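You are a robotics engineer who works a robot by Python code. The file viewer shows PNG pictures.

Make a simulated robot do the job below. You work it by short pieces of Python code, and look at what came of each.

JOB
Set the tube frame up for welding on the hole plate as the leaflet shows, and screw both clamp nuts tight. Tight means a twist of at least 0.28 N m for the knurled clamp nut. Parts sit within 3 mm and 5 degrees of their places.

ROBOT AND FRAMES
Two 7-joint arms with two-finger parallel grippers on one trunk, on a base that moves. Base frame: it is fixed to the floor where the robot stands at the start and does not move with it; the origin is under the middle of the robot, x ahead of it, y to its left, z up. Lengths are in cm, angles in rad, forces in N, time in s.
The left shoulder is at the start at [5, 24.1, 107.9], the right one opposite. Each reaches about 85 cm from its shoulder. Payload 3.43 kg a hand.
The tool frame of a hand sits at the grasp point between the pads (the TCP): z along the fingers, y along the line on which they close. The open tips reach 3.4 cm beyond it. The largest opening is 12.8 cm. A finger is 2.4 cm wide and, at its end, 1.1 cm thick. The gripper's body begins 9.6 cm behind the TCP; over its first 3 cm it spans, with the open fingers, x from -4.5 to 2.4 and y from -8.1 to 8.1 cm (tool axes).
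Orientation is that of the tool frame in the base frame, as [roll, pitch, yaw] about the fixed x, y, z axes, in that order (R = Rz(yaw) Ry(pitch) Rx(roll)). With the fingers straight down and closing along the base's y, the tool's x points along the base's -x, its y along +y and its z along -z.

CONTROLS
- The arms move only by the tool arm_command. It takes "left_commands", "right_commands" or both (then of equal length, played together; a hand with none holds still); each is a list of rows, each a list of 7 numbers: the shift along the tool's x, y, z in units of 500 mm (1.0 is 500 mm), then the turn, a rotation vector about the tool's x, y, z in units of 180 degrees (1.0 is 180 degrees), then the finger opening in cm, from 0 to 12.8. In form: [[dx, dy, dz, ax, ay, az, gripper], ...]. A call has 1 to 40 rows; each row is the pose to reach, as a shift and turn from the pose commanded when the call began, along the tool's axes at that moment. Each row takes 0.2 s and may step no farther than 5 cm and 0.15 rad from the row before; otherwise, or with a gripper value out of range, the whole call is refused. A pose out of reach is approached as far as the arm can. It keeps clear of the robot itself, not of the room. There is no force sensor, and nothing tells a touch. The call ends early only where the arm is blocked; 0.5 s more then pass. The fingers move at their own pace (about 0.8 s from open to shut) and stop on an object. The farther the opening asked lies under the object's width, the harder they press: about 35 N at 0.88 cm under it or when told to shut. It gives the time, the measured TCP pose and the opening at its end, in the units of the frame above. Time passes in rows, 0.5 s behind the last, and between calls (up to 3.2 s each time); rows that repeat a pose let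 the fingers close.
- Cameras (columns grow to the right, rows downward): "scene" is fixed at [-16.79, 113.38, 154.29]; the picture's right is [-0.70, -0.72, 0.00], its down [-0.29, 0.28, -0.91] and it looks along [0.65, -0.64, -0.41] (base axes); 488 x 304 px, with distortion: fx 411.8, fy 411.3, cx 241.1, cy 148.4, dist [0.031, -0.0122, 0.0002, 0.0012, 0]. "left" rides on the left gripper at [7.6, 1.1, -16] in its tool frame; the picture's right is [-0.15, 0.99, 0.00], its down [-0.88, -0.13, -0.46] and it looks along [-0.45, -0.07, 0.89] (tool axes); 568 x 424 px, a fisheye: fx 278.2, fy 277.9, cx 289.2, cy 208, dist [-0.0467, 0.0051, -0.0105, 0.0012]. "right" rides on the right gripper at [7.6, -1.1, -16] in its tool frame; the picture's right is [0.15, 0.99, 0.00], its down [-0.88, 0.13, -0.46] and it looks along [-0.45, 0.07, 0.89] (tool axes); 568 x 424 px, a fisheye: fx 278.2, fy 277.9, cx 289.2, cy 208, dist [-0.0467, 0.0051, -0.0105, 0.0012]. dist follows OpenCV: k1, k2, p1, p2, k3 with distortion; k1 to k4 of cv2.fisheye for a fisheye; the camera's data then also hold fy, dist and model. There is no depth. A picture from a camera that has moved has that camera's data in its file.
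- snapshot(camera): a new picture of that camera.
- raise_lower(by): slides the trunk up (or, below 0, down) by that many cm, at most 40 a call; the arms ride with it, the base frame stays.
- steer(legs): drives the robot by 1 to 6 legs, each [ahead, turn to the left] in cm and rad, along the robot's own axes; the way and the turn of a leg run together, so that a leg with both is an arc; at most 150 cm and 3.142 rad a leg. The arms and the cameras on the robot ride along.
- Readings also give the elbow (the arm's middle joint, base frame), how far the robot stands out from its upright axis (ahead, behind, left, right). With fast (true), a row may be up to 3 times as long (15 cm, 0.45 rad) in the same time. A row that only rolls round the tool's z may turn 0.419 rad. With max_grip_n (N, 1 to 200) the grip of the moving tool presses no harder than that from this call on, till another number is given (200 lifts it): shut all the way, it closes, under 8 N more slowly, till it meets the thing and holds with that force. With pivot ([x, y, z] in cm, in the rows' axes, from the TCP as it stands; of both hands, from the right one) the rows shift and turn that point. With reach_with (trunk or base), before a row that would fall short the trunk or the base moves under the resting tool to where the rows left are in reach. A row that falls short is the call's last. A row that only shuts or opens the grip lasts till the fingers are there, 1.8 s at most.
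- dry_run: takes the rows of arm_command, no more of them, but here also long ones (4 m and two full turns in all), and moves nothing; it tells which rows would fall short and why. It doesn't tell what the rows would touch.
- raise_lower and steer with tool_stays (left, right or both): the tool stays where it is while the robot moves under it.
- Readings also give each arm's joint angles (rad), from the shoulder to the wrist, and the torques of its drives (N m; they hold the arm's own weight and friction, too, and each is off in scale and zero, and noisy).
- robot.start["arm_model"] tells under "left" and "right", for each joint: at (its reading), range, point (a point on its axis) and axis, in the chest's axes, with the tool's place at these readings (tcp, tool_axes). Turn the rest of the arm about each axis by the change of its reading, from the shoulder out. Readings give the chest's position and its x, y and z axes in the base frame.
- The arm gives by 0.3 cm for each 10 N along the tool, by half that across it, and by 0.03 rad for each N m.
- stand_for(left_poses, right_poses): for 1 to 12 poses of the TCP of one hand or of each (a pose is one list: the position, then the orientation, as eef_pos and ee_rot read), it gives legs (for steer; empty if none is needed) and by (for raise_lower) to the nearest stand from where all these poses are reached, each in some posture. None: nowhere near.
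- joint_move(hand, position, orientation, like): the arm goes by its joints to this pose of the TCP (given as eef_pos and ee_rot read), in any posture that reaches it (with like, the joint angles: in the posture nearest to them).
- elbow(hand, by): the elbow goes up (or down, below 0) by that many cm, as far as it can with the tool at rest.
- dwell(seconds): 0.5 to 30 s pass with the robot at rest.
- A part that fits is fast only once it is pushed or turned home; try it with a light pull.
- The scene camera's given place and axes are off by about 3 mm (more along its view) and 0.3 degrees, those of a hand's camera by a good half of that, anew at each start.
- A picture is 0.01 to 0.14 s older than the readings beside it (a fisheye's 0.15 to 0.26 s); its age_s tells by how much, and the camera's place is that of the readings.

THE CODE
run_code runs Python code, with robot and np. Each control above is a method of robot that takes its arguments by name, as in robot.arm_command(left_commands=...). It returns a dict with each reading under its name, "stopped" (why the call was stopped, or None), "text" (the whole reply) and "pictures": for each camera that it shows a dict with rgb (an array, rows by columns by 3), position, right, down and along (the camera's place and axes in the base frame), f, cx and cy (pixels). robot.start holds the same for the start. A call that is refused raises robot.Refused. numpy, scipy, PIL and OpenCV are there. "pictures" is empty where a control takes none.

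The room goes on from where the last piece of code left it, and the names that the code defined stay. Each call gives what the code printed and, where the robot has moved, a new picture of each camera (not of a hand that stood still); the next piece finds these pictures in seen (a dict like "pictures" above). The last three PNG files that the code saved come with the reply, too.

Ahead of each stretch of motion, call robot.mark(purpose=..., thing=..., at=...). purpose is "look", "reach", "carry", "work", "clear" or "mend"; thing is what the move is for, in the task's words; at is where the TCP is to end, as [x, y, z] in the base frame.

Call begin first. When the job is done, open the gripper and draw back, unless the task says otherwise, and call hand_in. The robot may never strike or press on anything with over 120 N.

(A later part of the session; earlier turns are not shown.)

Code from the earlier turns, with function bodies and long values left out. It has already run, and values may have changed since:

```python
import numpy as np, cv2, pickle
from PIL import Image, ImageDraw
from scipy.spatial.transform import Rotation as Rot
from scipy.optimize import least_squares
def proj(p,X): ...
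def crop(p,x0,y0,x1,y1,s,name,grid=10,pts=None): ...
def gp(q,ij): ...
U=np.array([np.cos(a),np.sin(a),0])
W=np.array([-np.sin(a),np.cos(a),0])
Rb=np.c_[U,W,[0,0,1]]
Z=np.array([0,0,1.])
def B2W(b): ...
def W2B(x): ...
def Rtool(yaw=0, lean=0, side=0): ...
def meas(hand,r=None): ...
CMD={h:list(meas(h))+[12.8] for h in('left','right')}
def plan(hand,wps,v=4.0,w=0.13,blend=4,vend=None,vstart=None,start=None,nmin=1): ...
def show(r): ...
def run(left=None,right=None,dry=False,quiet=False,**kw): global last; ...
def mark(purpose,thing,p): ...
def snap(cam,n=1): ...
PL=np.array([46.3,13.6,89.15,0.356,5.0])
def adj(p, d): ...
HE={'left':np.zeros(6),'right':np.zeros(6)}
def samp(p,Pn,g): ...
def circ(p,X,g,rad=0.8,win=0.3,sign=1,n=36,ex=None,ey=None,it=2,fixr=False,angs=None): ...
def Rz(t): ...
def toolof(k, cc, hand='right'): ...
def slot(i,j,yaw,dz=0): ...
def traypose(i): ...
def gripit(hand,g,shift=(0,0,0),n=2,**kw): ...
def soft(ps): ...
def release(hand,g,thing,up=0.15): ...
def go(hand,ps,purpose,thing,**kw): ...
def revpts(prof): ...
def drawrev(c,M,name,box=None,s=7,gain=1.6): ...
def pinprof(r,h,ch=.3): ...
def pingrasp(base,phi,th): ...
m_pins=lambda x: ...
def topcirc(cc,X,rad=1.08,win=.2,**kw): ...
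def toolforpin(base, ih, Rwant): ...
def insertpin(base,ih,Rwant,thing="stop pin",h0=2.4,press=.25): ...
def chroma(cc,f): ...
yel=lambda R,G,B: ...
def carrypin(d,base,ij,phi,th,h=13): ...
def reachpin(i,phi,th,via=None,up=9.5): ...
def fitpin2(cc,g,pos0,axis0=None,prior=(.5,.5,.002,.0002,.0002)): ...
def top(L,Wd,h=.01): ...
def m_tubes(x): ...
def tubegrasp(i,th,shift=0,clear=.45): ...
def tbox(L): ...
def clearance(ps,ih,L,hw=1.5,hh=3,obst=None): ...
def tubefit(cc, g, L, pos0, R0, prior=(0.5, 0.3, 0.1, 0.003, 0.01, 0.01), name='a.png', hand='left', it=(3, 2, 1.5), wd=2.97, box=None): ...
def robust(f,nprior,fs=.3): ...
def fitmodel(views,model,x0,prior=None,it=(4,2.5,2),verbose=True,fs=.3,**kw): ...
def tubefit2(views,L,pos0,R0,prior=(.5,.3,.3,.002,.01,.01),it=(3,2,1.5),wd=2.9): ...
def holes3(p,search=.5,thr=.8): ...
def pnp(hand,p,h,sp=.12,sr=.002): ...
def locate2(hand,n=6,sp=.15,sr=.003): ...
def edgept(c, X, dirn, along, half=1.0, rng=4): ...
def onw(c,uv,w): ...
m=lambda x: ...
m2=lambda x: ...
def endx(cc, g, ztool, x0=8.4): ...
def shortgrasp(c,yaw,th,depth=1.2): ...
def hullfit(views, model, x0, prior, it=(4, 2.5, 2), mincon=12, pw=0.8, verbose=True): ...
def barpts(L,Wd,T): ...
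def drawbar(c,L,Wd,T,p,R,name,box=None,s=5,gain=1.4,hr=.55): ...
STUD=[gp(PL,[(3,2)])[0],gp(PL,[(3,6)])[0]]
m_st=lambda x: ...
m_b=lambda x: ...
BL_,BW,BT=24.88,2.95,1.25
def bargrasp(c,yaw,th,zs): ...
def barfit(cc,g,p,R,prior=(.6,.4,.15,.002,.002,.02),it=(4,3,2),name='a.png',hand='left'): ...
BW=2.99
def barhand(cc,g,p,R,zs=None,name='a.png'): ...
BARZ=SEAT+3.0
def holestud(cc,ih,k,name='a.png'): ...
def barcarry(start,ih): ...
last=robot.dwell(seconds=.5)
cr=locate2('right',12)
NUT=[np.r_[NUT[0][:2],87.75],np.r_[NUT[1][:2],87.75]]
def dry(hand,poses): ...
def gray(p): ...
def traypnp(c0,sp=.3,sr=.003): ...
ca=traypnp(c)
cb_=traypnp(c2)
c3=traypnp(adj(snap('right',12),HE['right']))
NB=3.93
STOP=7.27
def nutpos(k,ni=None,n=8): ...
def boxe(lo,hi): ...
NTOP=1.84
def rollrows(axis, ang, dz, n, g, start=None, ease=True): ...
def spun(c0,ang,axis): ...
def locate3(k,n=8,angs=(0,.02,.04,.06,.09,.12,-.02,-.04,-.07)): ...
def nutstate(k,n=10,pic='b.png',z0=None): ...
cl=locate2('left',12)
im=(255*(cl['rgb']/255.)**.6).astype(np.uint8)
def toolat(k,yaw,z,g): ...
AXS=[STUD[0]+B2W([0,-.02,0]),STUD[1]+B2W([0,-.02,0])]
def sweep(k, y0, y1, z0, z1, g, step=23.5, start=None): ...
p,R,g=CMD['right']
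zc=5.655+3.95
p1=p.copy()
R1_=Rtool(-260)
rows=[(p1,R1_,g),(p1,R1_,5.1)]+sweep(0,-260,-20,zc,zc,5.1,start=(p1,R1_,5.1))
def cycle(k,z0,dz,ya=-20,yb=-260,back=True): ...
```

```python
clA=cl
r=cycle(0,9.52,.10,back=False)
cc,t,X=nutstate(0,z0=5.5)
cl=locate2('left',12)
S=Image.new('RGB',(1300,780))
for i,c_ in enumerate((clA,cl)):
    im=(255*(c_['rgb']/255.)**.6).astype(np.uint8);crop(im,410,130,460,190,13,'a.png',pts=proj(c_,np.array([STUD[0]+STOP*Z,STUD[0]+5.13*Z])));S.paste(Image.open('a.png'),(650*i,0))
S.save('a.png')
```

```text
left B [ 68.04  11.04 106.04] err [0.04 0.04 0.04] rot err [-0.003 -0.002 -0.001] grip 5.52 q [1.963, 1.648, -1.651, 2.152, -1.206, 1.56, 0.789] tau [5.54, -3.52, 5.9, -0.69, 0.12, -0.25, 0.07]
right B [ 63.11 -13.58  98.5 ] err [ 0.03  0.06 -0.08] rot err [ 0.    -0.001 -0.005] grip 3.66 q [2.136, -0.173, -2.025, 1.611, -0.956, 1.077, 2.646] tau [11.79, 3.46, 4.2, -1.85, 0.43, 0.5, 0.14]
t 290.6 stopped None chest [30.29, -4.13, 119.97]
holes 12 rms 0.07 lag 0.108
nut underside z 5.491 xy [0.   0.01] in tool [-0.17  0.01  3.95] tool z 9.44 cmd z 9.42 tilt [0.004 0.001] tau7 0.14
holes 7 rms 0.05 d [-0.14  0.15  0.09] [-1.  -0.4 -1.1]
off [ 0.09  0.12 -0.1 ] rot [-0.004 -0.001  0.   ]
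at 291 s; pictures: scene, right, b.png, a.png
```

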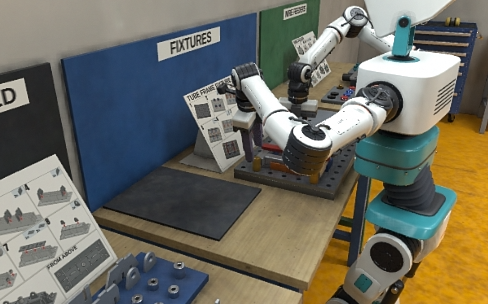

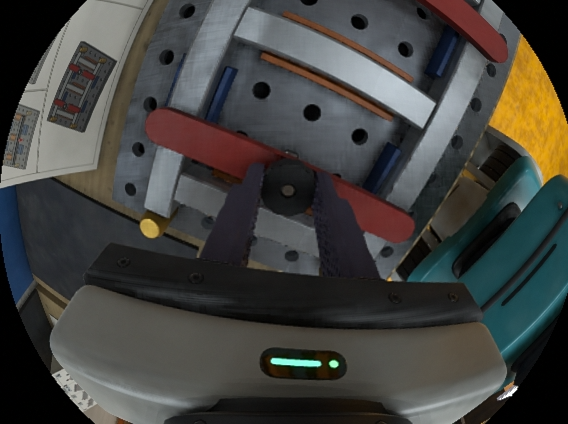

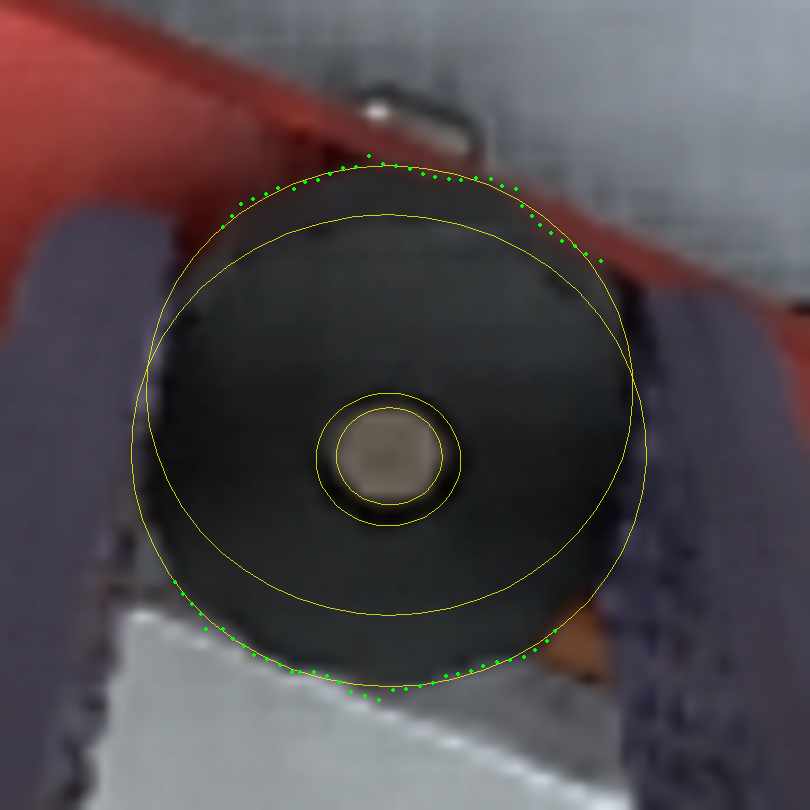

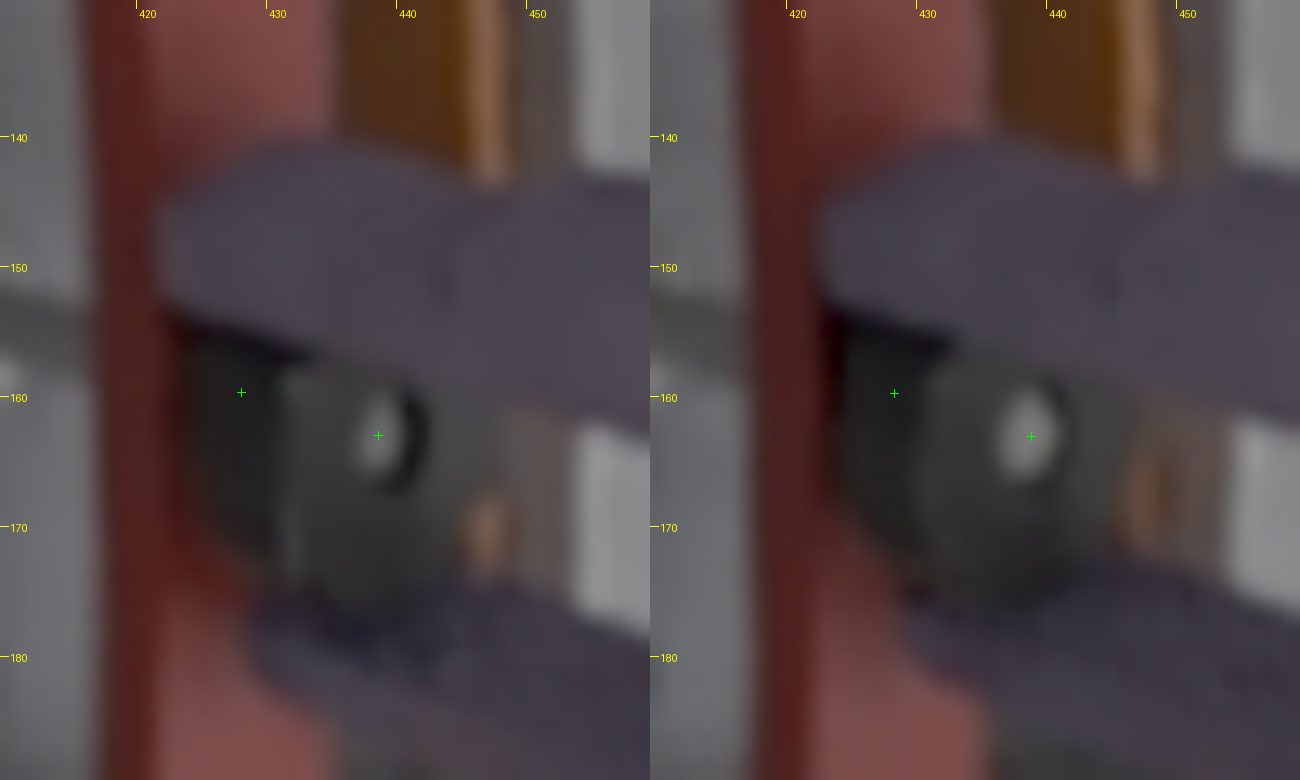

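```python
def again(k,z0,dz,yfrom=-260,ya=-20,yb=-260,step=23.5):
    zc=CMD['right'][0][2]-STUD[k][2]
    rows=[toolat(k,yfrom,zc,5.1)]+sweep(k,yfrom,ya,zc,z0,5.1)+[toolat(k,ya,z0,2.5)]+sweep(k,ya,yb,z0,z0-dz,2.5,step=step)
    mark("work","knurled clamp nut",rows[-1][0]);r=run(right=rows,quiet=True)
    print('t',r['time'],'grip',r['right_gripper_width'],'tau',r['right_joint torques'],r['stopped']);return r
for z0 in (9.45,9.36):
    r=again(0,z0,.09);cc,t,X=nutstate(0,z0=z0-4.05)
    if r['right_joint torques'][6]>.25: break
```

```text
t 297.6 grip 3.86 tau [11.41, 2.85, 5.28, -1.61, 0.66, 0.06, 0.12] None
holes 13 rms 0.06 lag 0.058
nut underside z 5.424 xy [ 0.01 -0.  ] in tool [-0.24  0.    3.88] tool z 9.31 cmd z 9.36 tilt [ 0.004 -0.005] tau7 0.12
t 304.7 grip 3.89 tau [10.71, 3.57, 6.22, -2.24, 0.43, -0.18, 0.07] None
holes 14 rms 0.07 lag 0.038
nut underside z 5.289 xy [0. 0.] in tool [-0.24  0.01  3.95] tool z 9.25 cmd z 9.27 tilt [ 0.003 -0.006] tau7 0.07
at 305 s; pictures: scene, b.png
```

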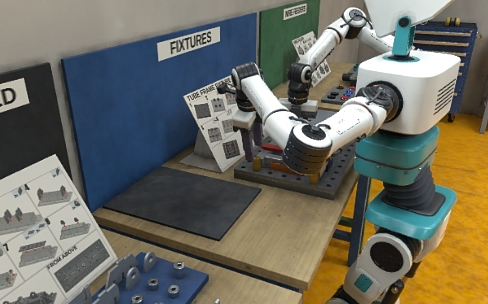

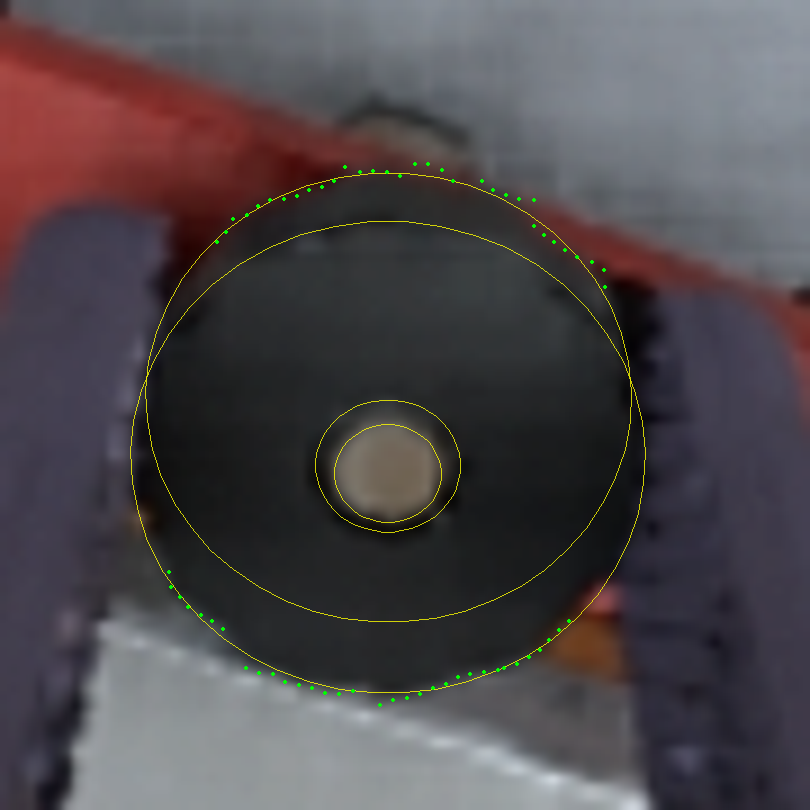

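```python
r=again(0,9.27,.1);cc,t,X=nutstate(0,z0=5.2)
```

```text
t 311.7 grip 3.63 tau [11.25, 3.41, 3.17, -2.53, -0.11, 0.63, 0.24] None
holes 12 rms 0.06 lag 0.094
nut underside z 5.157 xy [ 0. -0.] in tool [-0.13  0.01  4.05] tool z 9.2 cmd z 9.17 tilt [0.001 0.003] tau7 0.24
at 312 s; pictures: scene, b.png
```

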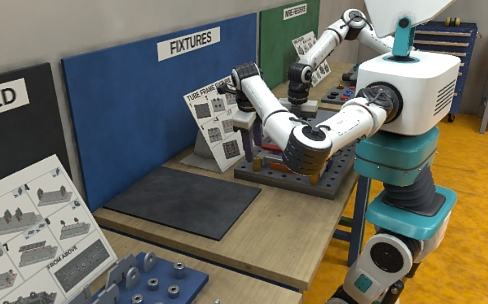

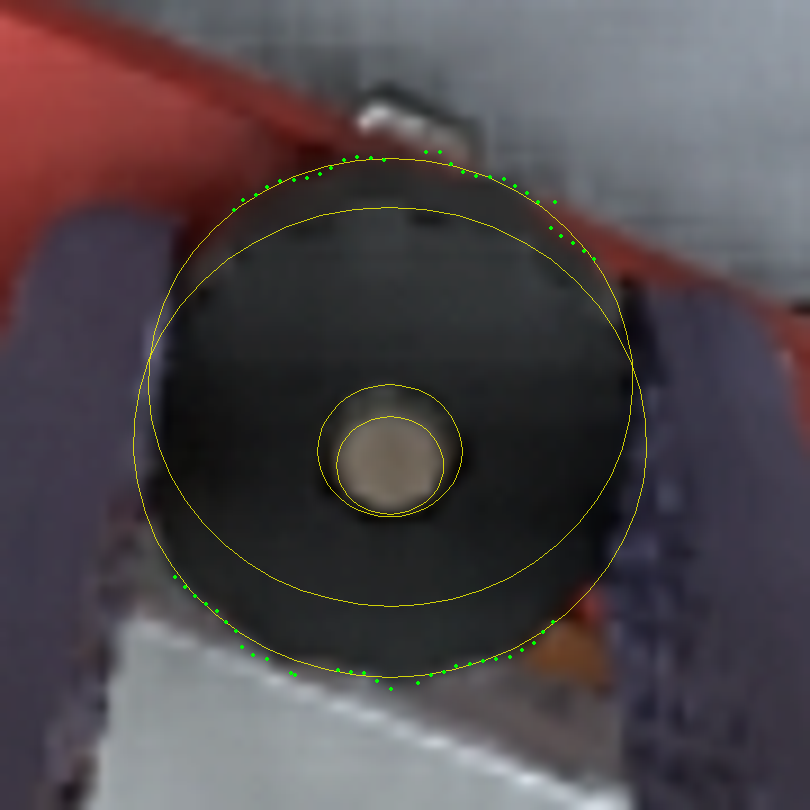

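```python
def tau7(n=6):
    v=[robot.snapshot(camera='right') for i in range(n)]
    return [x.get('right_joint torques',[None]*7)[6] for x in v]
print(tau7())
r=again(0,9.17,.01,ya=-80,yb=-110,step=12);print(tau7(),r['right_joint angles']);show(r)
```

```text
[None, None, None, None, None, None]
t 316.7 grip 3.63 tau [12.66, 2.29, 6.54, -1.25, 0.35, -0.24, 0.51] None
[None, None, None, None, None, None] [1.833, -0.073, -1.749, 1.614, -1.318, 1.37, 0.155]
left B [ 68.01  11.05 106.06] err [0.01 0.05 0.06] rot err [-0.003 -0.002 -0.001] grip 5.52 q [1.965, 1.648, -1.648, 2.15, -1.204, 1.562, 0.789] tau [5.53, -3.34, 5.78, -0.82, 0.11, -0.26, 0.05]
right B [ 62.98 -13.7   98.42] err [-0.1  -0.06  0.1 ] rot err [-0.001 -0.002  0.018] grip 3.63 q [1.833, -0.073, -1.749, 1.614, -1.318, 1.37, 0.155] tau [12.66, 2.29, 6.54, -1.25, 0.35, -0.24, 0.51]
t 316.7 stopped None chest [30.36, -4.32, 119.91]
at 317 s; pictures: scene, right
```

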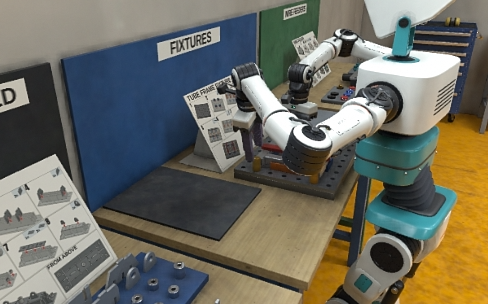

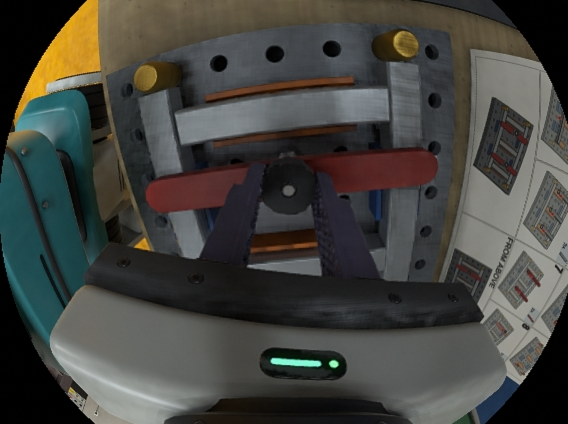

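```python
rows=[toolat(0,-114,9.16,2.5),toolat(0,-118,9.16,2.5)]
mark("work","knurled clamp nut",rows[-1][0]);r=run(right=rows)
cc,t,X=nutstate(0,z0=5.15)
def barcheck(cc,k,g,hand='right',name='a.png'):
    tg_=slot(3,(2,6)[k],0,BARZ);tl=toolof(g,cc,hand);mk=lambda x:(tg_[0]+B2W(x[:3]),Rz(x[3])@tg_[1])
    x=hullfit([(cc,tl,hand)],lambda x:[barpts(BL_,BW,BT)@mk(x)[1].T+mk(x)[0]],np.zeros(4),[.3,.3,.1,.1],it=(5,3,2))
    print('bar',k,'shift',x[:3].round(2),'yaw deg',np.degrees(x[3]).round(2))
    if name: drawbar(cc,BL_,BW,BT,*mk(x),name,s=3)
    return x
_=barcheck(cc,0,3.7)
```

```text
left B [ 67.99  11.06 106.06] err [-0.01  0.06  0.06] rot err [-0.003 -0.002 -0.001] grip 5.52 q [1.963, 1.648, -1.649, 2.152, -1.206, 1.56, 0.789] tau [5.65, -3.77, 5.82, -0.83, 0.09, -0.27, 0.08]
right B [ 62.99 -13.64  98.42] err [-0.09 -0.01  0.1 ] rot err [-0.003 -0.004  0.018] grip 3.67 q [1.85, -0.08, -1.77, 1.613, -1.299, 1.347, 0.291] tau [12.22, 1.68, 5.52, -1.71, 0.35, -0.1, 0.68]
t 317.4 stopped None chest [30.38, -4.37, 119.87]
holes 11 rms 0.07 lag 0.031
nut underside z 5.126 xy [-0.  0.] in tool [-0.09  0.01  4.03] tool z 9.16 cmd z 9.16 tilt [ 0.004 -0.001] tau7 0.68
n 279 med 0.183 in 0.89
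bar 0 shift [ 0.06 -0.06  0.07] yaw deg -0.03
at 317 s; pictures: scene, right, b.png, a.png
```

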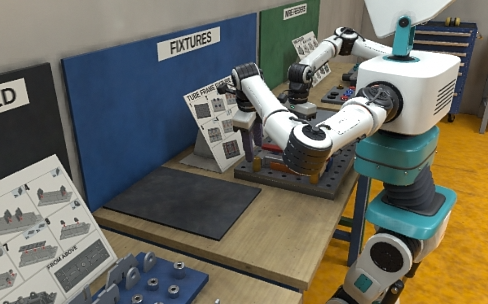

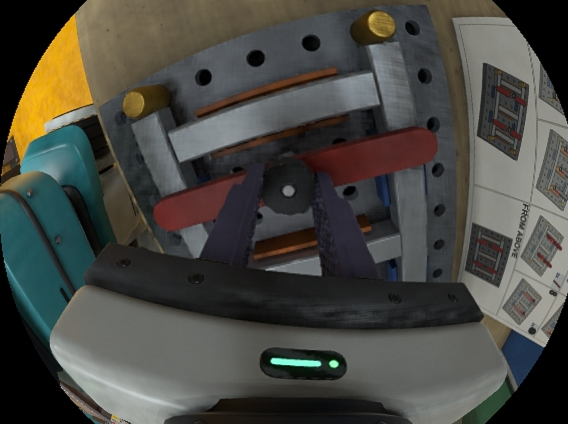

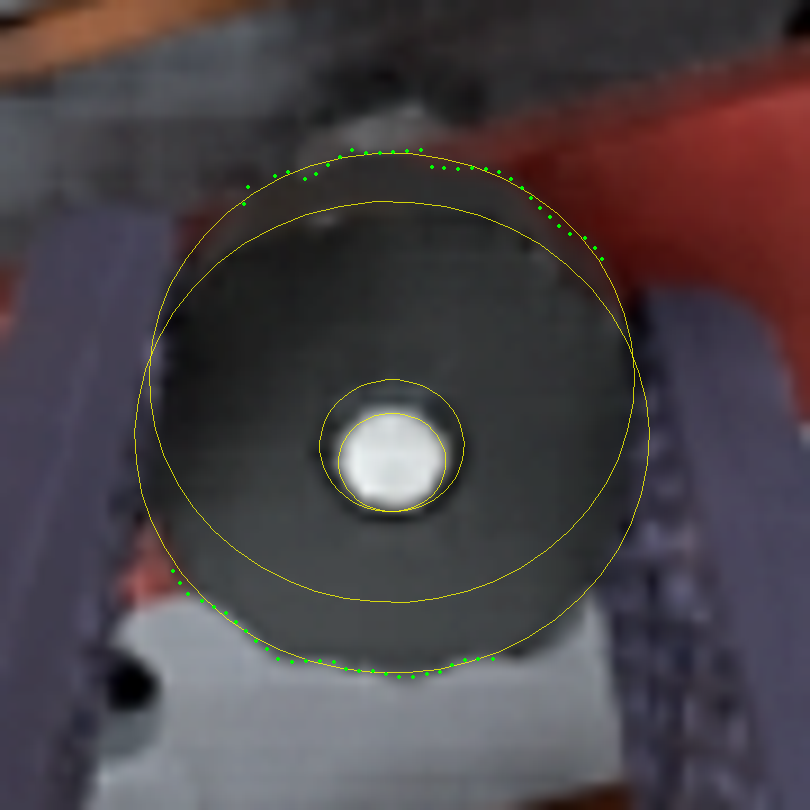

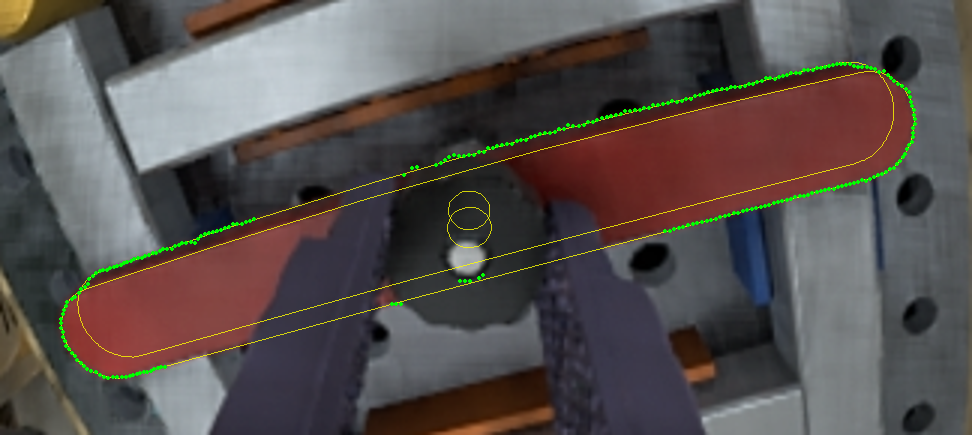

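```python
def lobes(c_,X):
    th=np.linspace(0,2*np.pi,144,endpoint=False);D=np.cos(th)[:,None]*U+np.sin(th)[:,None]*W;rr=np.linspace(1.7,2.3,41)
    v=samp(c_,X+rr[None,:,None]*D[:,None,:],gray(c_));gr=np.abs(np.gradient(v,axis=1));wg=np.clip(gr-.6*gr.max(1)[:,None],0,None);re=(wg*rr).sum(1)/wg.sum(1)
    re=re-np.convolve(np.r_[re[-6:],re,re[:5]],np.ones(12)/12,'valid');z_=(np.clip(re,-.1,.1)*np.exp(12j*th)).mean();return np.degrees(np.angle(z_))/12,2*abs(z_)
print([np.round(lobes(c_,NUT[1]+NTOP*Z),2) for c_ in (cr,ca,cb_,c3)],'first',np.round(lobes(ca,NUT[0]+NTOP*Z),2))
ph=np.median([lobes(c_,NUT[1]+NTOP*Z)[0] for c_ in (ca,cb_,c3)])
YP=-80+((ph+15-10+15)%30-15);print('yaw',YP)
release('right',5.4,"knurled clamp nut",up=0.0)
p,R,g=CMD['right']
G=NUT[1]+3.92*Z
ps=soft(plan('right',[(p+6.5*Z-1*W,Rtool(-116),5.6,3),(G+11*Z+10*W+3*U,Rtool(YP-4),5.8,7),(G+4*Z,Rtool(YP),5.8,2),(G,Rtool(YP),5.8)],v=4.5,w=.14))
print('lowest tip over plate',min(q[0][2]-3.4 for q in ps if -48<W2B(q[0])[1]<-17))
r=go('right',ps,"reach","knurled clamp nut")
c4=traypnp(adj(snap('right',12),HE['right']));t4=toolof(5.8,c4,'right')
h=circ(c4,NUT[1]+NTOP*Z,gray(c4),rad=.56,win=.35,sign=1,it=4);print(W2B(h[0]).round(2),np.round(h[1:],3),'in tool',(t4[1].T@(h[0]-t4[0])).round(2))
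x=hullfit([(c4,t4,'right')],lambda x:[revpts([(2.01,.57),(2.01,NTOP)])+NUT[1]+x],[0,0,0],[1,1,.01],it=(4,2,1.5),mincon=6);print('outline in tool',(t4[1].T@(NUT[1]+x-t4[0])).round(2),lobes(c4,NUT[1]+x+NTOP*Z))
```

```text
[array([5.63, 0.02]), array([2.43, 0.02]), array([4.36, 0.04]), array([3.29, 0.04])] first [-5.47  0.01]
yaw -71.71417661235434
released 5.36
lowest tip over plate 99.96766337352308
21 rows: every row is in reach
left B [ 68.01  11.05 106.06] err [0.01 0.05 0.06] rot err [-0.003 -0.002 -0.001] grip 5.52 q [2.054, 1.649, -1.738, 2.152, -1.211, 1.566, 0.791] tau [5.55, -4.56, 5.64, -0.73, 0.13, -0.23, 0.06]
right B [ 48.26 -73.98  91.74] err [-0.03 -0.1   0.07] rot err [-0.003 -0.002  0.001] grip 5.77 q [1.663, 1.62, -1.806, 1.78, -1.607, 1.428, -1.972] tau [5.58, -0.61, 6.8, 0.9, -0.06, -0.09, 0.14]
t 322.6 stopped None chest [30.39, -4.37, 119.9]
tray holes 7 rms 0.09 [ 0.14  0.08 -0.01] [-1.8 -0.3 -0.4]
[ 48.29 -73.88  89.59] [0.564 0.013 0.973] in tool [ 0.02 -0.3   2.16]
n 112 med 0.335 in 0.73
outline in tool [ 0.03 -0.33  4.  ] (np.float64(3.8160598224435525), np.float64(0.015479627569902451))
at 323 s; pictures: scene, right
```

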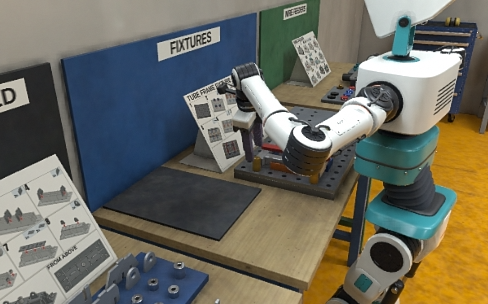

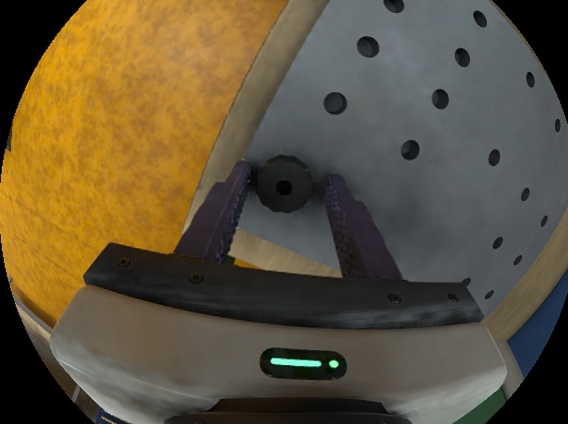

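```python
mark("reach","knurled clamp nut",CMD['right'][0])
w=gripit('right',2.5,(.21,-.33,0),n=2,max_grip_n=18)
c5=traypnp(adj(snap('right',12),HE['right']));t5=toolof(w,c5,'right')
h=circ(c5,NUT[1]+NTOP*Z,gray(c5),rad=.56,win=.35,sign=1,it=4);NI=t5[1].T@(h[0]-NTOP*Z-t5[0]);print(W2B(h[0]).round(2),np.round(h[1:],3),'underside in tool',NI.round(2))
```

```text
grip 3.73
tray holes 7 rms 0.07 [ 0.01  0.04 -0.01] [-1.3 -0.3 -0.9]
[ 48.17 -73.88  89.59] [0.545 0.009 0.973] underside in tool [-0.13  0.02  3.88]
at 324 s; pictures: scene, right
```

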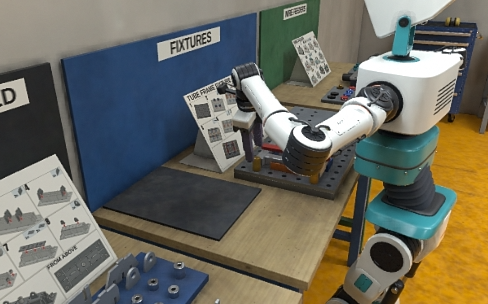

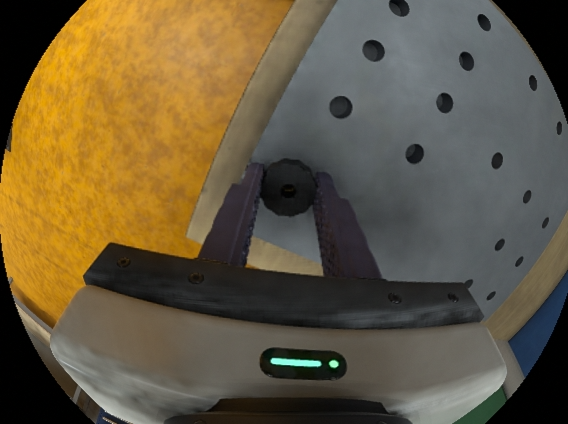

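```python
p,R,g=CMD['right'];YA,YB=-30,-270
Rg=Rtool(YA);T=AXS[1]+(STOP+3.9)*Z-Rg@np.array([NI[0]+.22,0,0])
ps=soft(plan('right',[(p+11.5*Z+4*W+1.5*U,Rtool(-64),g,7),(T+2.6*Z-5*W-1.5*U,Rtool(YA-3),g,4),(T+.45*Z,Rg,g)],v=4.5,w=.14))
print([np.round(W2B(q[0])-[0,0,3.9],1).tolist() for q in ps[3:]])
r=go('right',ps,"carry","knurled clamp nut")
cc,t,e=nutpos(1,n=10)
h=circ(cc,t[0]+t[1]@(NI-[0,0,NTOP]),gray(cc),rad=.56,win=.3,sign=1,it=4);print('hole in tool',h and ((t[1].T@(h[0]-t[0])).round(2),np.round(h[1:],3)))
x=hullfit([(cc,(t[0],t[1],3.8),'right')],lambda x:[revpts([(2.01,.57),(2.01,NTOP)])+STUD[1]+e+B2W(x)],[0,0,0],[1,1,.01],it=(3,2,1.5),mincon=6);print('outline',(W2B(e)+x).round(2))
_=barcheck(cc,1,3.8)
```

```text
[[50.4, -67.2, 98.6], [52.0, -63.2, 99.2], [53.6, -59.2, 99.2], [55.1, -55.2, 99.2], [56.7, -51.2, 99.1], [58.3, -47.2, 99.1], [59.8, -43.2, 99.1], [61.2, -39.8, 98.9], [62.1, -37.0, 98.3], [62.7, -35.0, 97.5], [63.0, -34.0, 97.0], [63.1, -33.7, 96.9], [63.1, -33.7, 96.9]]
16 rows: every row is in reach
left B [ 68.02  11.05 106.06] err [0.02 0.05 0.06] rot err [-0.003 -0.002 -0.001] grip 5.52 q [2.053, 1.649, -1.74, 2.154, -1.213, 1.564, 0.791] tau [5.65, -3.8, 5.72, -0.79, 0.11, -0.3, 0.06]
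right B [ 63.22 -33.7  100.88] err [ 0.1  -0.02  0.1 ] rot err [ 0.003 -0.     0.001] grip 3.71 q [1.73, 0.559, -1.611, 1.934, -1.428, 1.562, -1.492] tau [12.64, 0.01, 6.63, -0.48, -0.01, -0.04, 0.05]
t 327.1 stopped None chest [30.34, -4.25, 120.25]
holes 15 rms 0.1 d [-0.15 -0.05 -0.03] [ 2.  -1.6 -1.8]
off [-0.11 -0.16  0.14] rot [0.003 0.005 0.001]
nut underside rel stud [ 0.07 -0.27  7.88] tilt [-0.005  0.003 -1.   ]
hole in tool (array([-0.16,  0.01,  2.04]), array([0.593, 0.014, 0.972]))
n 69 med 0.329 in 0.75
outline [ 0.09 -0.28  7.88]
n 244 med 0.209 in 0.94
bar 1 shift [-0.1  -0.06 -0.03] yaw deg -0.13
at 327 s; pictures: scene, right, a.png
```

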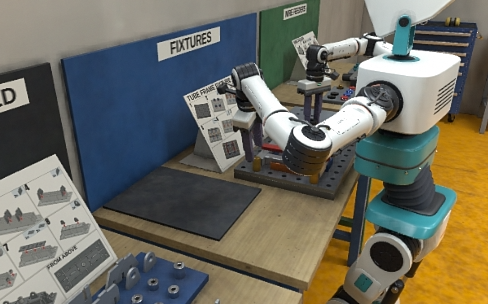

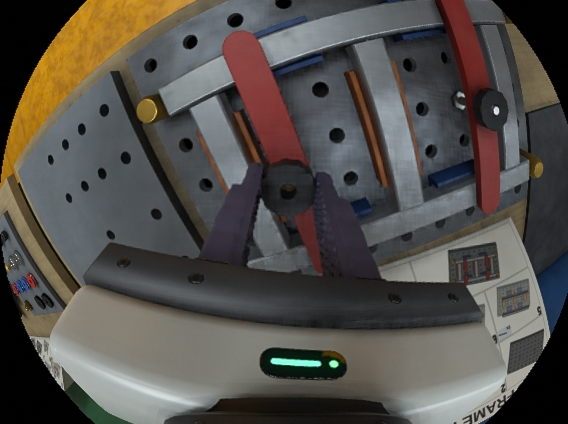

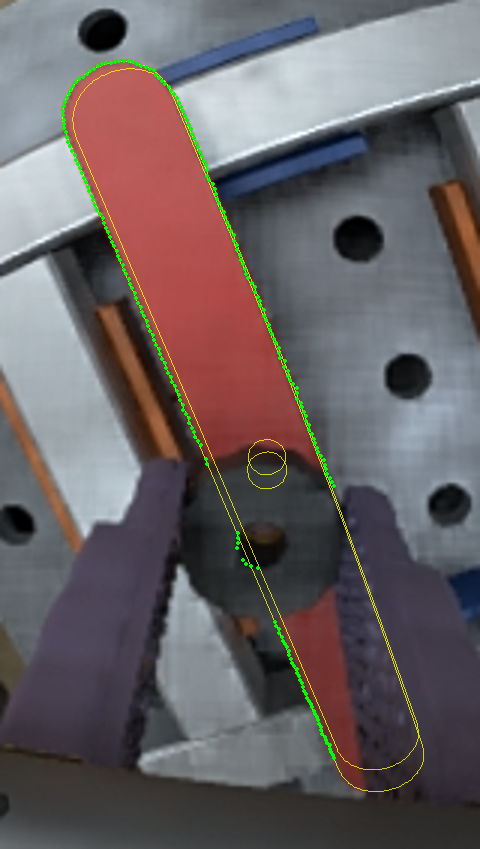

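```python
NI=np.array([-.16,.01,3.88])
p,R,g=CMD['right'];p2=p-.07*U+.16*W-.33*Z
r=run(right=[(p2,R,g),(p2,R,g)])
cc,t,e=nutpos(1,n=10)
```

```text
left B [ 68.02  11.06 106.06] err [0.02 0.06 0.06] rot err [-0.003 -0.002 -0.001] grip 5.52 q [2.053, 1.651, -1.74, 2.152, -1.213, 1.564, 0.789] tau [5.53, -4.17, 5.79, -0.77, 0.11, -0.26, 0.06]
right B [ 63.09 -33.66 100.45] err [ 0.04 -0.14  0.  ] rot err [ 0.003 -0.     0.001] grip 3.71 q [1.724, 0.555, -1.614, 1.939, -1.435, 1.557, -1.484] tau [12.78, -0.1, 6.68, -0.38, -0.04, -0.03, 0.07]
t 327.6 stopped None chest [30.34, -4.25, 120.25]
holes 17 rms 0.15 d [-0.11  0.1  -0.14] [0.8 0.9 1.1]
off [ 0.06 -0.16  0.32] rot [0.003 0.002 0.   ]
nut underside rel stud [ 0.2  -0.12  7.73] tilt [-0.002  0.003 -1.   ]
at 328 s; pictures: scene, right
```

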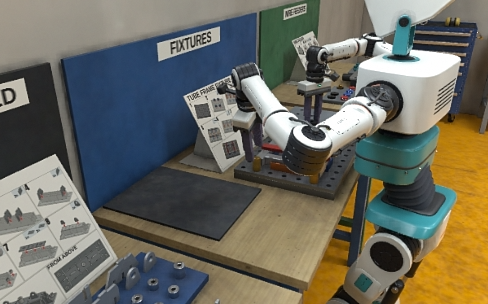

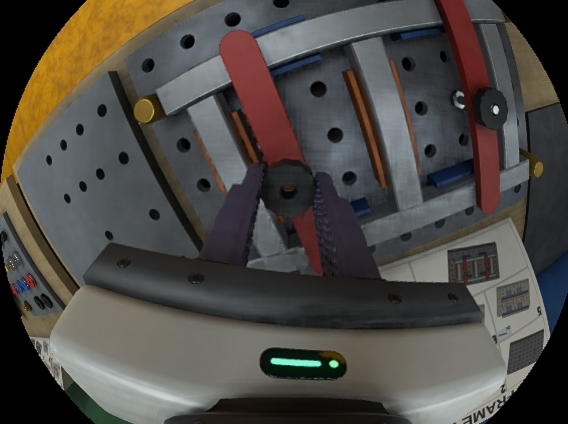

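```python
for i in range(3):
    cc=locate3(1,12);t=toolof(0,cc,'right');e=t[0]+t[1]@NI-STUD[1];print(W2B(e).round(2),W2B(t[1][:,2]).round(4))
h=holes3(cc,search=.3,thr=.7)
for ij,uv in h.items(): print(ij,(uv-proj(cc,gp(PL,[ij]))[0]).round(2),end='; ')
_=barcheck(cc,1,3.8,name=None)
```

```text
holes 17 rms 0.16 lag -0.0
[ 0.2  -0.12  7.73] [-0.002  0.003 -1.   ]
holes 17 rms 0.14 lag -0.0
[ 0.2  -0.12  7.73] [-0.002  0.003 -1.   ]
holes 16 rms 0.15 lag -0.0
[ 0.2  -0.12  7.73] [-0.002  0.003 -1.   ]
(0, 6) [0.06 0.03]; (0, 7) [0.01 0.04]; (0, 8) [-0.02  0.02]; (2, 2) [-0.53  0.01]; (2, 3) [ 0.06 -0.08]; (2, 5) [-0.05  0.11]; (2, 8) [-0.07 -0.01]; (3, 3) [ 0.11 -0.02]; (3, 5) [0.11 0.09]; (3, 8) [-0.03 -0.08]; (4, 2) [ 0.   -0.05]; (4, 3) [ 0.04 -0.12]; (4, 5) [ 0.07 -0.09]; (6, 0) [-0.07  0.23]; (6, 2) [-0.08  0.03]; (6, 3) [-0.1   0.54]; (6, 4) [-0.01 -0.03]; n 239 med 0.201 in 0.89
bar 1 shift [-0.11 -0.07 -0.04] yaw deg -0.16
at 328 s; pictures: none, as the robot has not moved
```

```python
last=robot.dwell(seconds=.5);show(last)
cc=locate3(1,12);t=toolof(0,cc,'right');e=t[0]+t[1]@NI-STUD[1];print(W2B(e).round(2),W2B(t[1][:,2]).round(4))
```

```text
left B [ 68.01  11.05 106.06] err [0.01 0.05 0.06] rot err [-0.003 -0.002 -0.001] grip 5.52 q [2.053, 1.651, -1.74, 2.152, -1.213, 1.564, 0.789] tau [5.44, -4.27, 5.94, -0.64, 0.11, -0.27, 0.07]
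right B [ 63.09 -33.66 100.47] err [ 0.04 -0.14  0.02] rot err [ 0.003 -0.     0.001] grip 3.71 q [1.724, 0.555, -1.614, 1.939, -1.433, 1.557, -1.484] tau [13.15, 0.37, 6.66, -0.73, -0.02, 0.04, 0.07]
t 328.1 stopped None chest [30.34, -4.26, 120.25]
holes 14 rms 0.12 lag 0.0
[0.12 0.02 7.47] [-0.005  0.004 -1.   ]
at 328 s; pictures: scene
```

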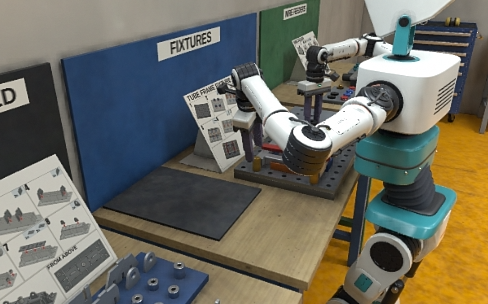

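```python
p,R,g=CMD['right'];p1=p-.12*U-.01*W
mark("carry","knurled clamp nut",p1-1.7*Z)
r=run(right=[(p1,R,g),(p1-.25*Z,R,g),(p1-.6*Z,R,g),(p1-.8*Z,R,g)])
zerr=meas('right')[0][2]-CMD['right'][0][2]
if zerr<.25 and r['right_joint torques'][0]>11:
    r=run(right=[(p1-1.25*Z,R,g),(p1-1.65*Z,R,g),(p1-1.9*Z,R,g),(p1-1.95*Z,R,g)])
cc,t,X=nutstate(1,z0=None)
```

```text
left B [ 68.03  11.04 106.06] err [0.03 0.04 0.06] rot err [-0.003 -0.002 -0.001] grip 5.52 q [2.053, 1.651, -1.74, 2.154, -1.213, 1.564, 0.789] tau [5.49, -4.32, 5.81, -0.74, 0.11, -0.26, 0.05]
right B [ 62.92 -33.5   99.82] err [-0.01  0.03  0.17] rot err [ 0.002 -0.002  0.001] grip 3.71 q [1.71, 0.557, -1.623, 1.95, -1.454, 1.545, -1.475] tau [12.44, -0.96, 6.21, 0.41, 0.33, -0.12, 0.12]
t 329.2 stopped None chest [30.36, -4.26, 120.25]
left B [ 68.02  10.99 105.98] err [ 0.02 -0.01 -0.02] rot err [-0.003 -0.002 -0.001] grip 5.52 q [2.053, 1.651, -1.74, 2.154, -1.213, 1.562, 0.789] tau [5.23, -4.0, 5.81, -0.68, 0.13, -0.23, 0.08]
right B [ 62.96 -33.49  98.86] err [0.03 0.05 0.36] rot err [ 0.002 -0.002  0.001] grip 3.66 q [1.695, 0.557, -1.634, 1.951, -1.473, 1.532, -1.473] tau [10.65, -0.59, 4.5, -0.08, 0.08, -0.38, 0.05]
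t 330.3 stopped None chest [30.29, -4.27, 120.26]
holes 13 rms 0.14 lag -0.0
nut underside z 5.841 xy [ 0.01 -0.  ] in tool [-0.28  0.    3.84] tool z 9.68 cmd z 9.34 tilt [-0.003  0.002] tau7 0.05
at 330 s; pictures: scene, right, b.png
```

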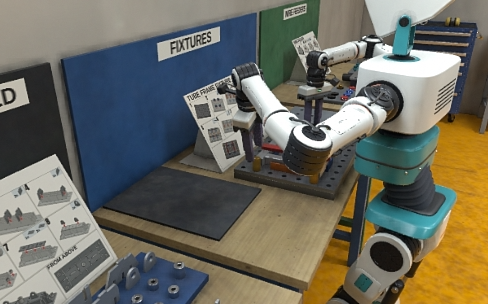

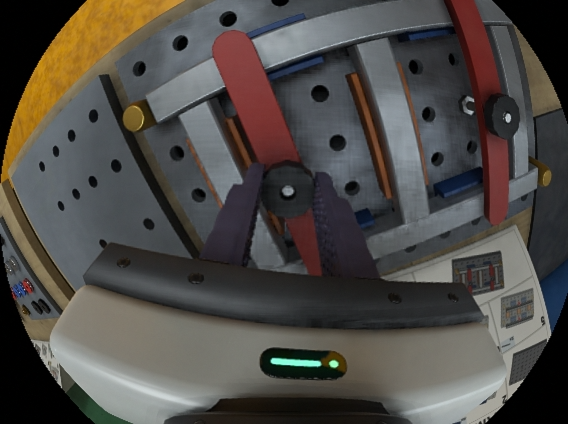

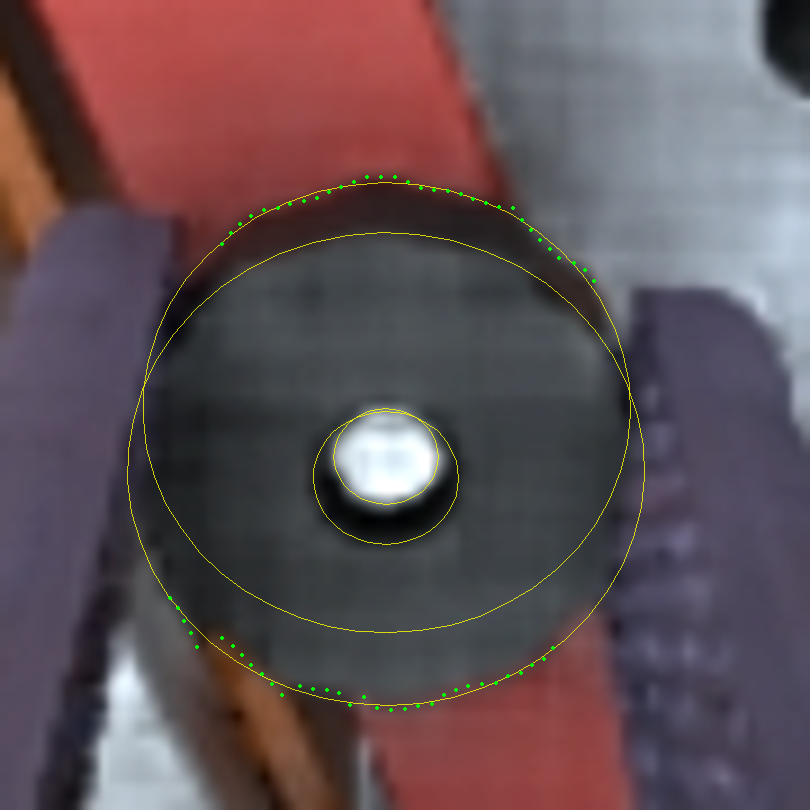

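```python
AXS[1]=STUD[1]+B2W([-.04,.01,0])
p,R,g=CMD['right']
ps=rollrows(AXS[1],np.radians(240),-.06,14,g)
mark("work","knurled clamp nut",ps[-1][0]);r=run(right=ps)
cc,t,X=nutstate(1)
```

```text
left B [ 68.04  10.98 106.02] err [ 0.04 -0.02  0.02] rot err [-0.003 -0.002 -0.001] grip 5.52 q [2.058, 1.648, -1.733, 2.15, -1.206, 1.573, 0.794] tau [5.45, -4.79, 5.7, -0.81, 0.07, -0.31, 0.04]
right B [ 63.02 -33.66  98.72] err [0.05 0.05 0.28] rot err [-0.002  0.001  0.005] grip 3.66 q [1.869, 0.534, -1.824, 1.948, -1.367, 1.389, 2.684] tau [9.48, -1.73, 4.8, -0.16, 0.2, -0.58, 0.08]
t 333.6 stopped None chest [30.37, -4.31, 119.8]
holes 13 rms 0.08 lag 0.039
nut underside z 5.662 xy [-0.    0.02] in tool [-0.3   0.01  3.92] tool z 9.58 cmd z 9.28 tilt [ 0.001 -0.004] tau7 0.08
at 334 s; pictures: scene, right, b.png
```

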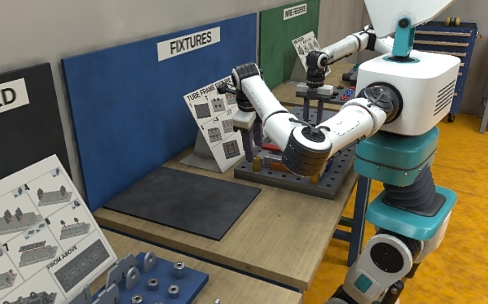

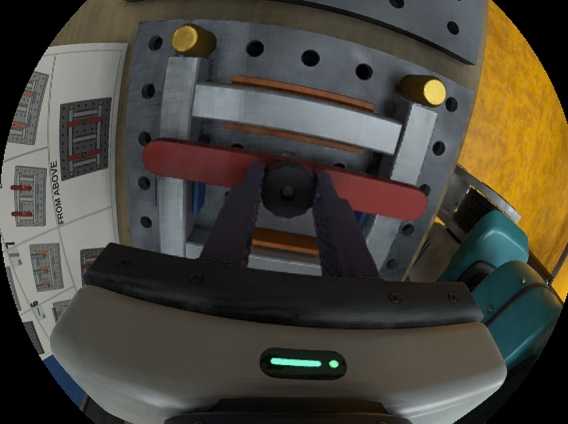

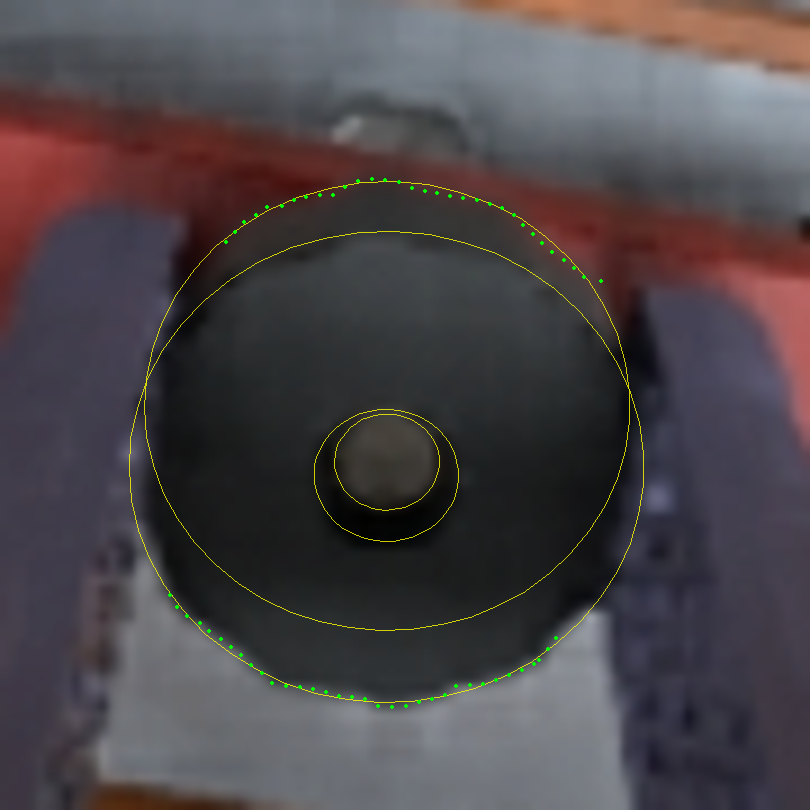

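```python
def again(k,z0,dz,yfrom,ya,yb,step=23.5,pre=False):
    rows=[toolat(k,yfrom,z0,2.5)] if pre else []
    zc=z0 if pre else CMD['right'][0][2]-STUD[k][2]
    rows+=[toolat(k,yfrom,zc,5.1)]+sweep(k,yfrom,ya,zc,z0,5.1)+[toolat(k,ya,z0,2.5)]+sweep(k,ya,yb,z0,z0-dz,2.5,step=step)
    mark("work","knurled clamp nut",rows[-1][0]);r=run(right=rows,quiet=True)
    print('t',r['time'],'grip',r['right_gripper_width'],'tau',r['right_joint torques'],r['stopped']);return r
zn=5.68
for i in range(4):
    r=again(1,zn+3.95,.1,YB,YA,YB,pre=(i==0));zn-=.1
    cc,t,X=nutstate(1,z0=zn)
    if r['right_joint torques'][6]>.2 or r['stopped'] or abs(X[2]-STUD[1][2]-zn)>.12: break
_=barcheck(cc,1,3.8,name=None)
```

```text
t 341.0 grip 3.91 tau [12.4, 0.11, 4.77, -1.44, -0.39, 0.45, 0.1] None
holes 13 rms 0.06 lag 0.029
nut underside z 5.567 xy [-0.    0.01] in tool [-0.1   0.01  4.01] tool z 9.58 cmd z 9.53 tilt [-0. -0.] tau7 0.1
t 348.0 grip 3.92 tau [13.35, 1.16, 5.76, -1.58, -0.39, 0.31, 0.1] None
holes 13 rms 0.06 lag 0.061
nut underside z 5.467 xy [-0.    0.01] in tool [-0.15  0.01  3.97] tool z 9.43 cmd z 9.43 tilt [ 0.    -0.001] tau7 0.1
t 355.3 grip 3.65 tau [12.16, 0.33, 4.58, -1.13, -0.3, 0.51, 0.11] None
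holes 13 rms 0.08 lag 0.023
nut underside z 5.385 xy [0. 0.] in tool [-0.17  0.    3.99] tool z 9.37 cmd z 9.33 tilt [-0.    -0.002] tau7 0.11
t 362.8 grip 3.88 tau [13.29, 1.04, 5.71, -1.76, -0.37, 0.36, 0.14] None
holes 13 rms 0.06 lag 0.03
nut underside z 5.269 xy [0.01 0.  ] in tool [-0.13 -0.    3.92] tool z 9.19 cmd z 9.23 tilt [-0.002 -0.001] tau7 0.14
n 321 med 0.195 in 0.96
bar 1 shift [-0.06 -0.04  0.09] yaw deg -0.13
at 363 s; pictures: scene, right, b.png
```

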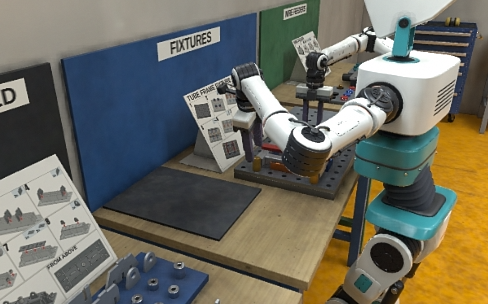

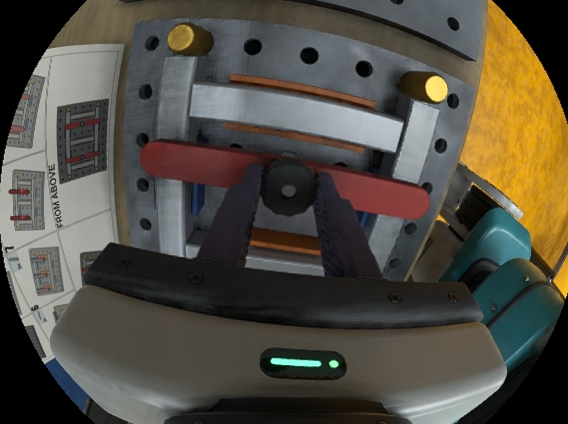

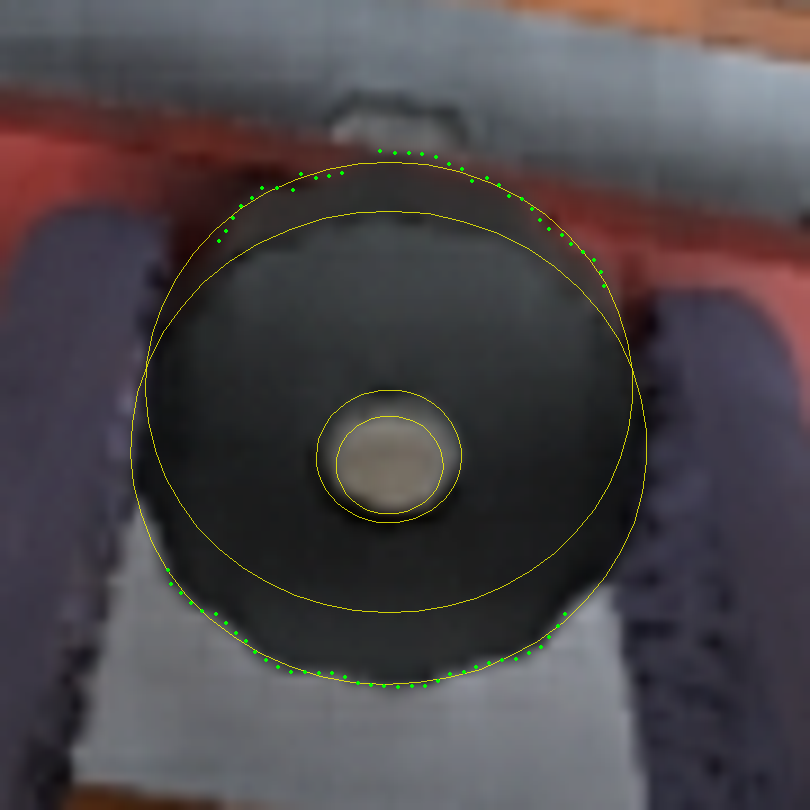

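```python
r=again(1,9.24,.08,YB,-12,-225);show(r);y=-225
while r['right_joint torques'][6]<.55 and y>-290 and not r['stopped']:
    tq=r['right_joint torques'][6];d=28 if tq<.3 else (16 if tq<.45 else 8);d=min(d,y+294)
    rows=[toolat(1,y-d/2,9.15,2.5),toolat(1,y-d,9.15,2.5)];y-=d
    mark("work","knurled clamp nut",rows[-1][0]);r=run(right=rows,quiet=True)
    ye=(Rb.T@Rot.from_matrix(meas('right')[1]@CMD['right'][1].T).as_rotvec())[2]
    print(y,'tau7',r['right_joint torques'][6],'give',round(ye,4),'grip',r['right_gripper_width'],'q',r['right_joint angles'])
cc,t,X=nutstate(1,z0=5.15);_=barcheck(cc,1,3.8,name=None)
```

```text
t 369.7 grip 3.64 tau [12.69, -0.02, 6.68, -0.6, -0.04, -0.01, 0.14] None
left B [ 68.06  10.98 105.97] err [ 0.06 -0.02 -0.03] rot err [-0.003 -0.002 -0.001] grip 5.52 q [2.054, 1.649, -1.738, 2.152, -1.211, 1.566, 0.791] tau [5.8, -3.9, 5.91, -0.73, 0.13, -0.25, 0.09]
right B [ 63.03 -33.64  98.45] err [ 0.03 -0.03  0.13] rot err [-0.003  0.     0.002] grip 3.64 q [1.796, 0.543, -1.763, 1.95, -1.421, 1.433, 1.916] tau [12.69, -0.02, 6.68, -0.6, -0.04, -0.01, 0.14]
t 369.7 stopped None chest [30.38, -4.29, 120.03]
-253 tau7 0.25 give 0.0101 grip 3.64 q [1.806, 0.541, -1.777, 1.95, -1.412, 1.422, 2.398]
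-281 tau7 0.63 give 0.0168 grip 3.68 q [1.833, 0.536, -1.81, 1.951, -1.398, 1.395, 2.875]
holes 13 rms 0.08 lag 0.131
nut underside z 5.128 xy [0. 0.] in tool [-0.18  0.01  3.98] tool z 9.11 cmd z 9.15 tilt [-0.    -0.003] tau7 0.63
n 324 med 0.226 in 0.91
bar 1 shift [-0.06 -0.04  0.07] yaw deg -0.11
at 371 s; pictures: scene, right, b.png
```

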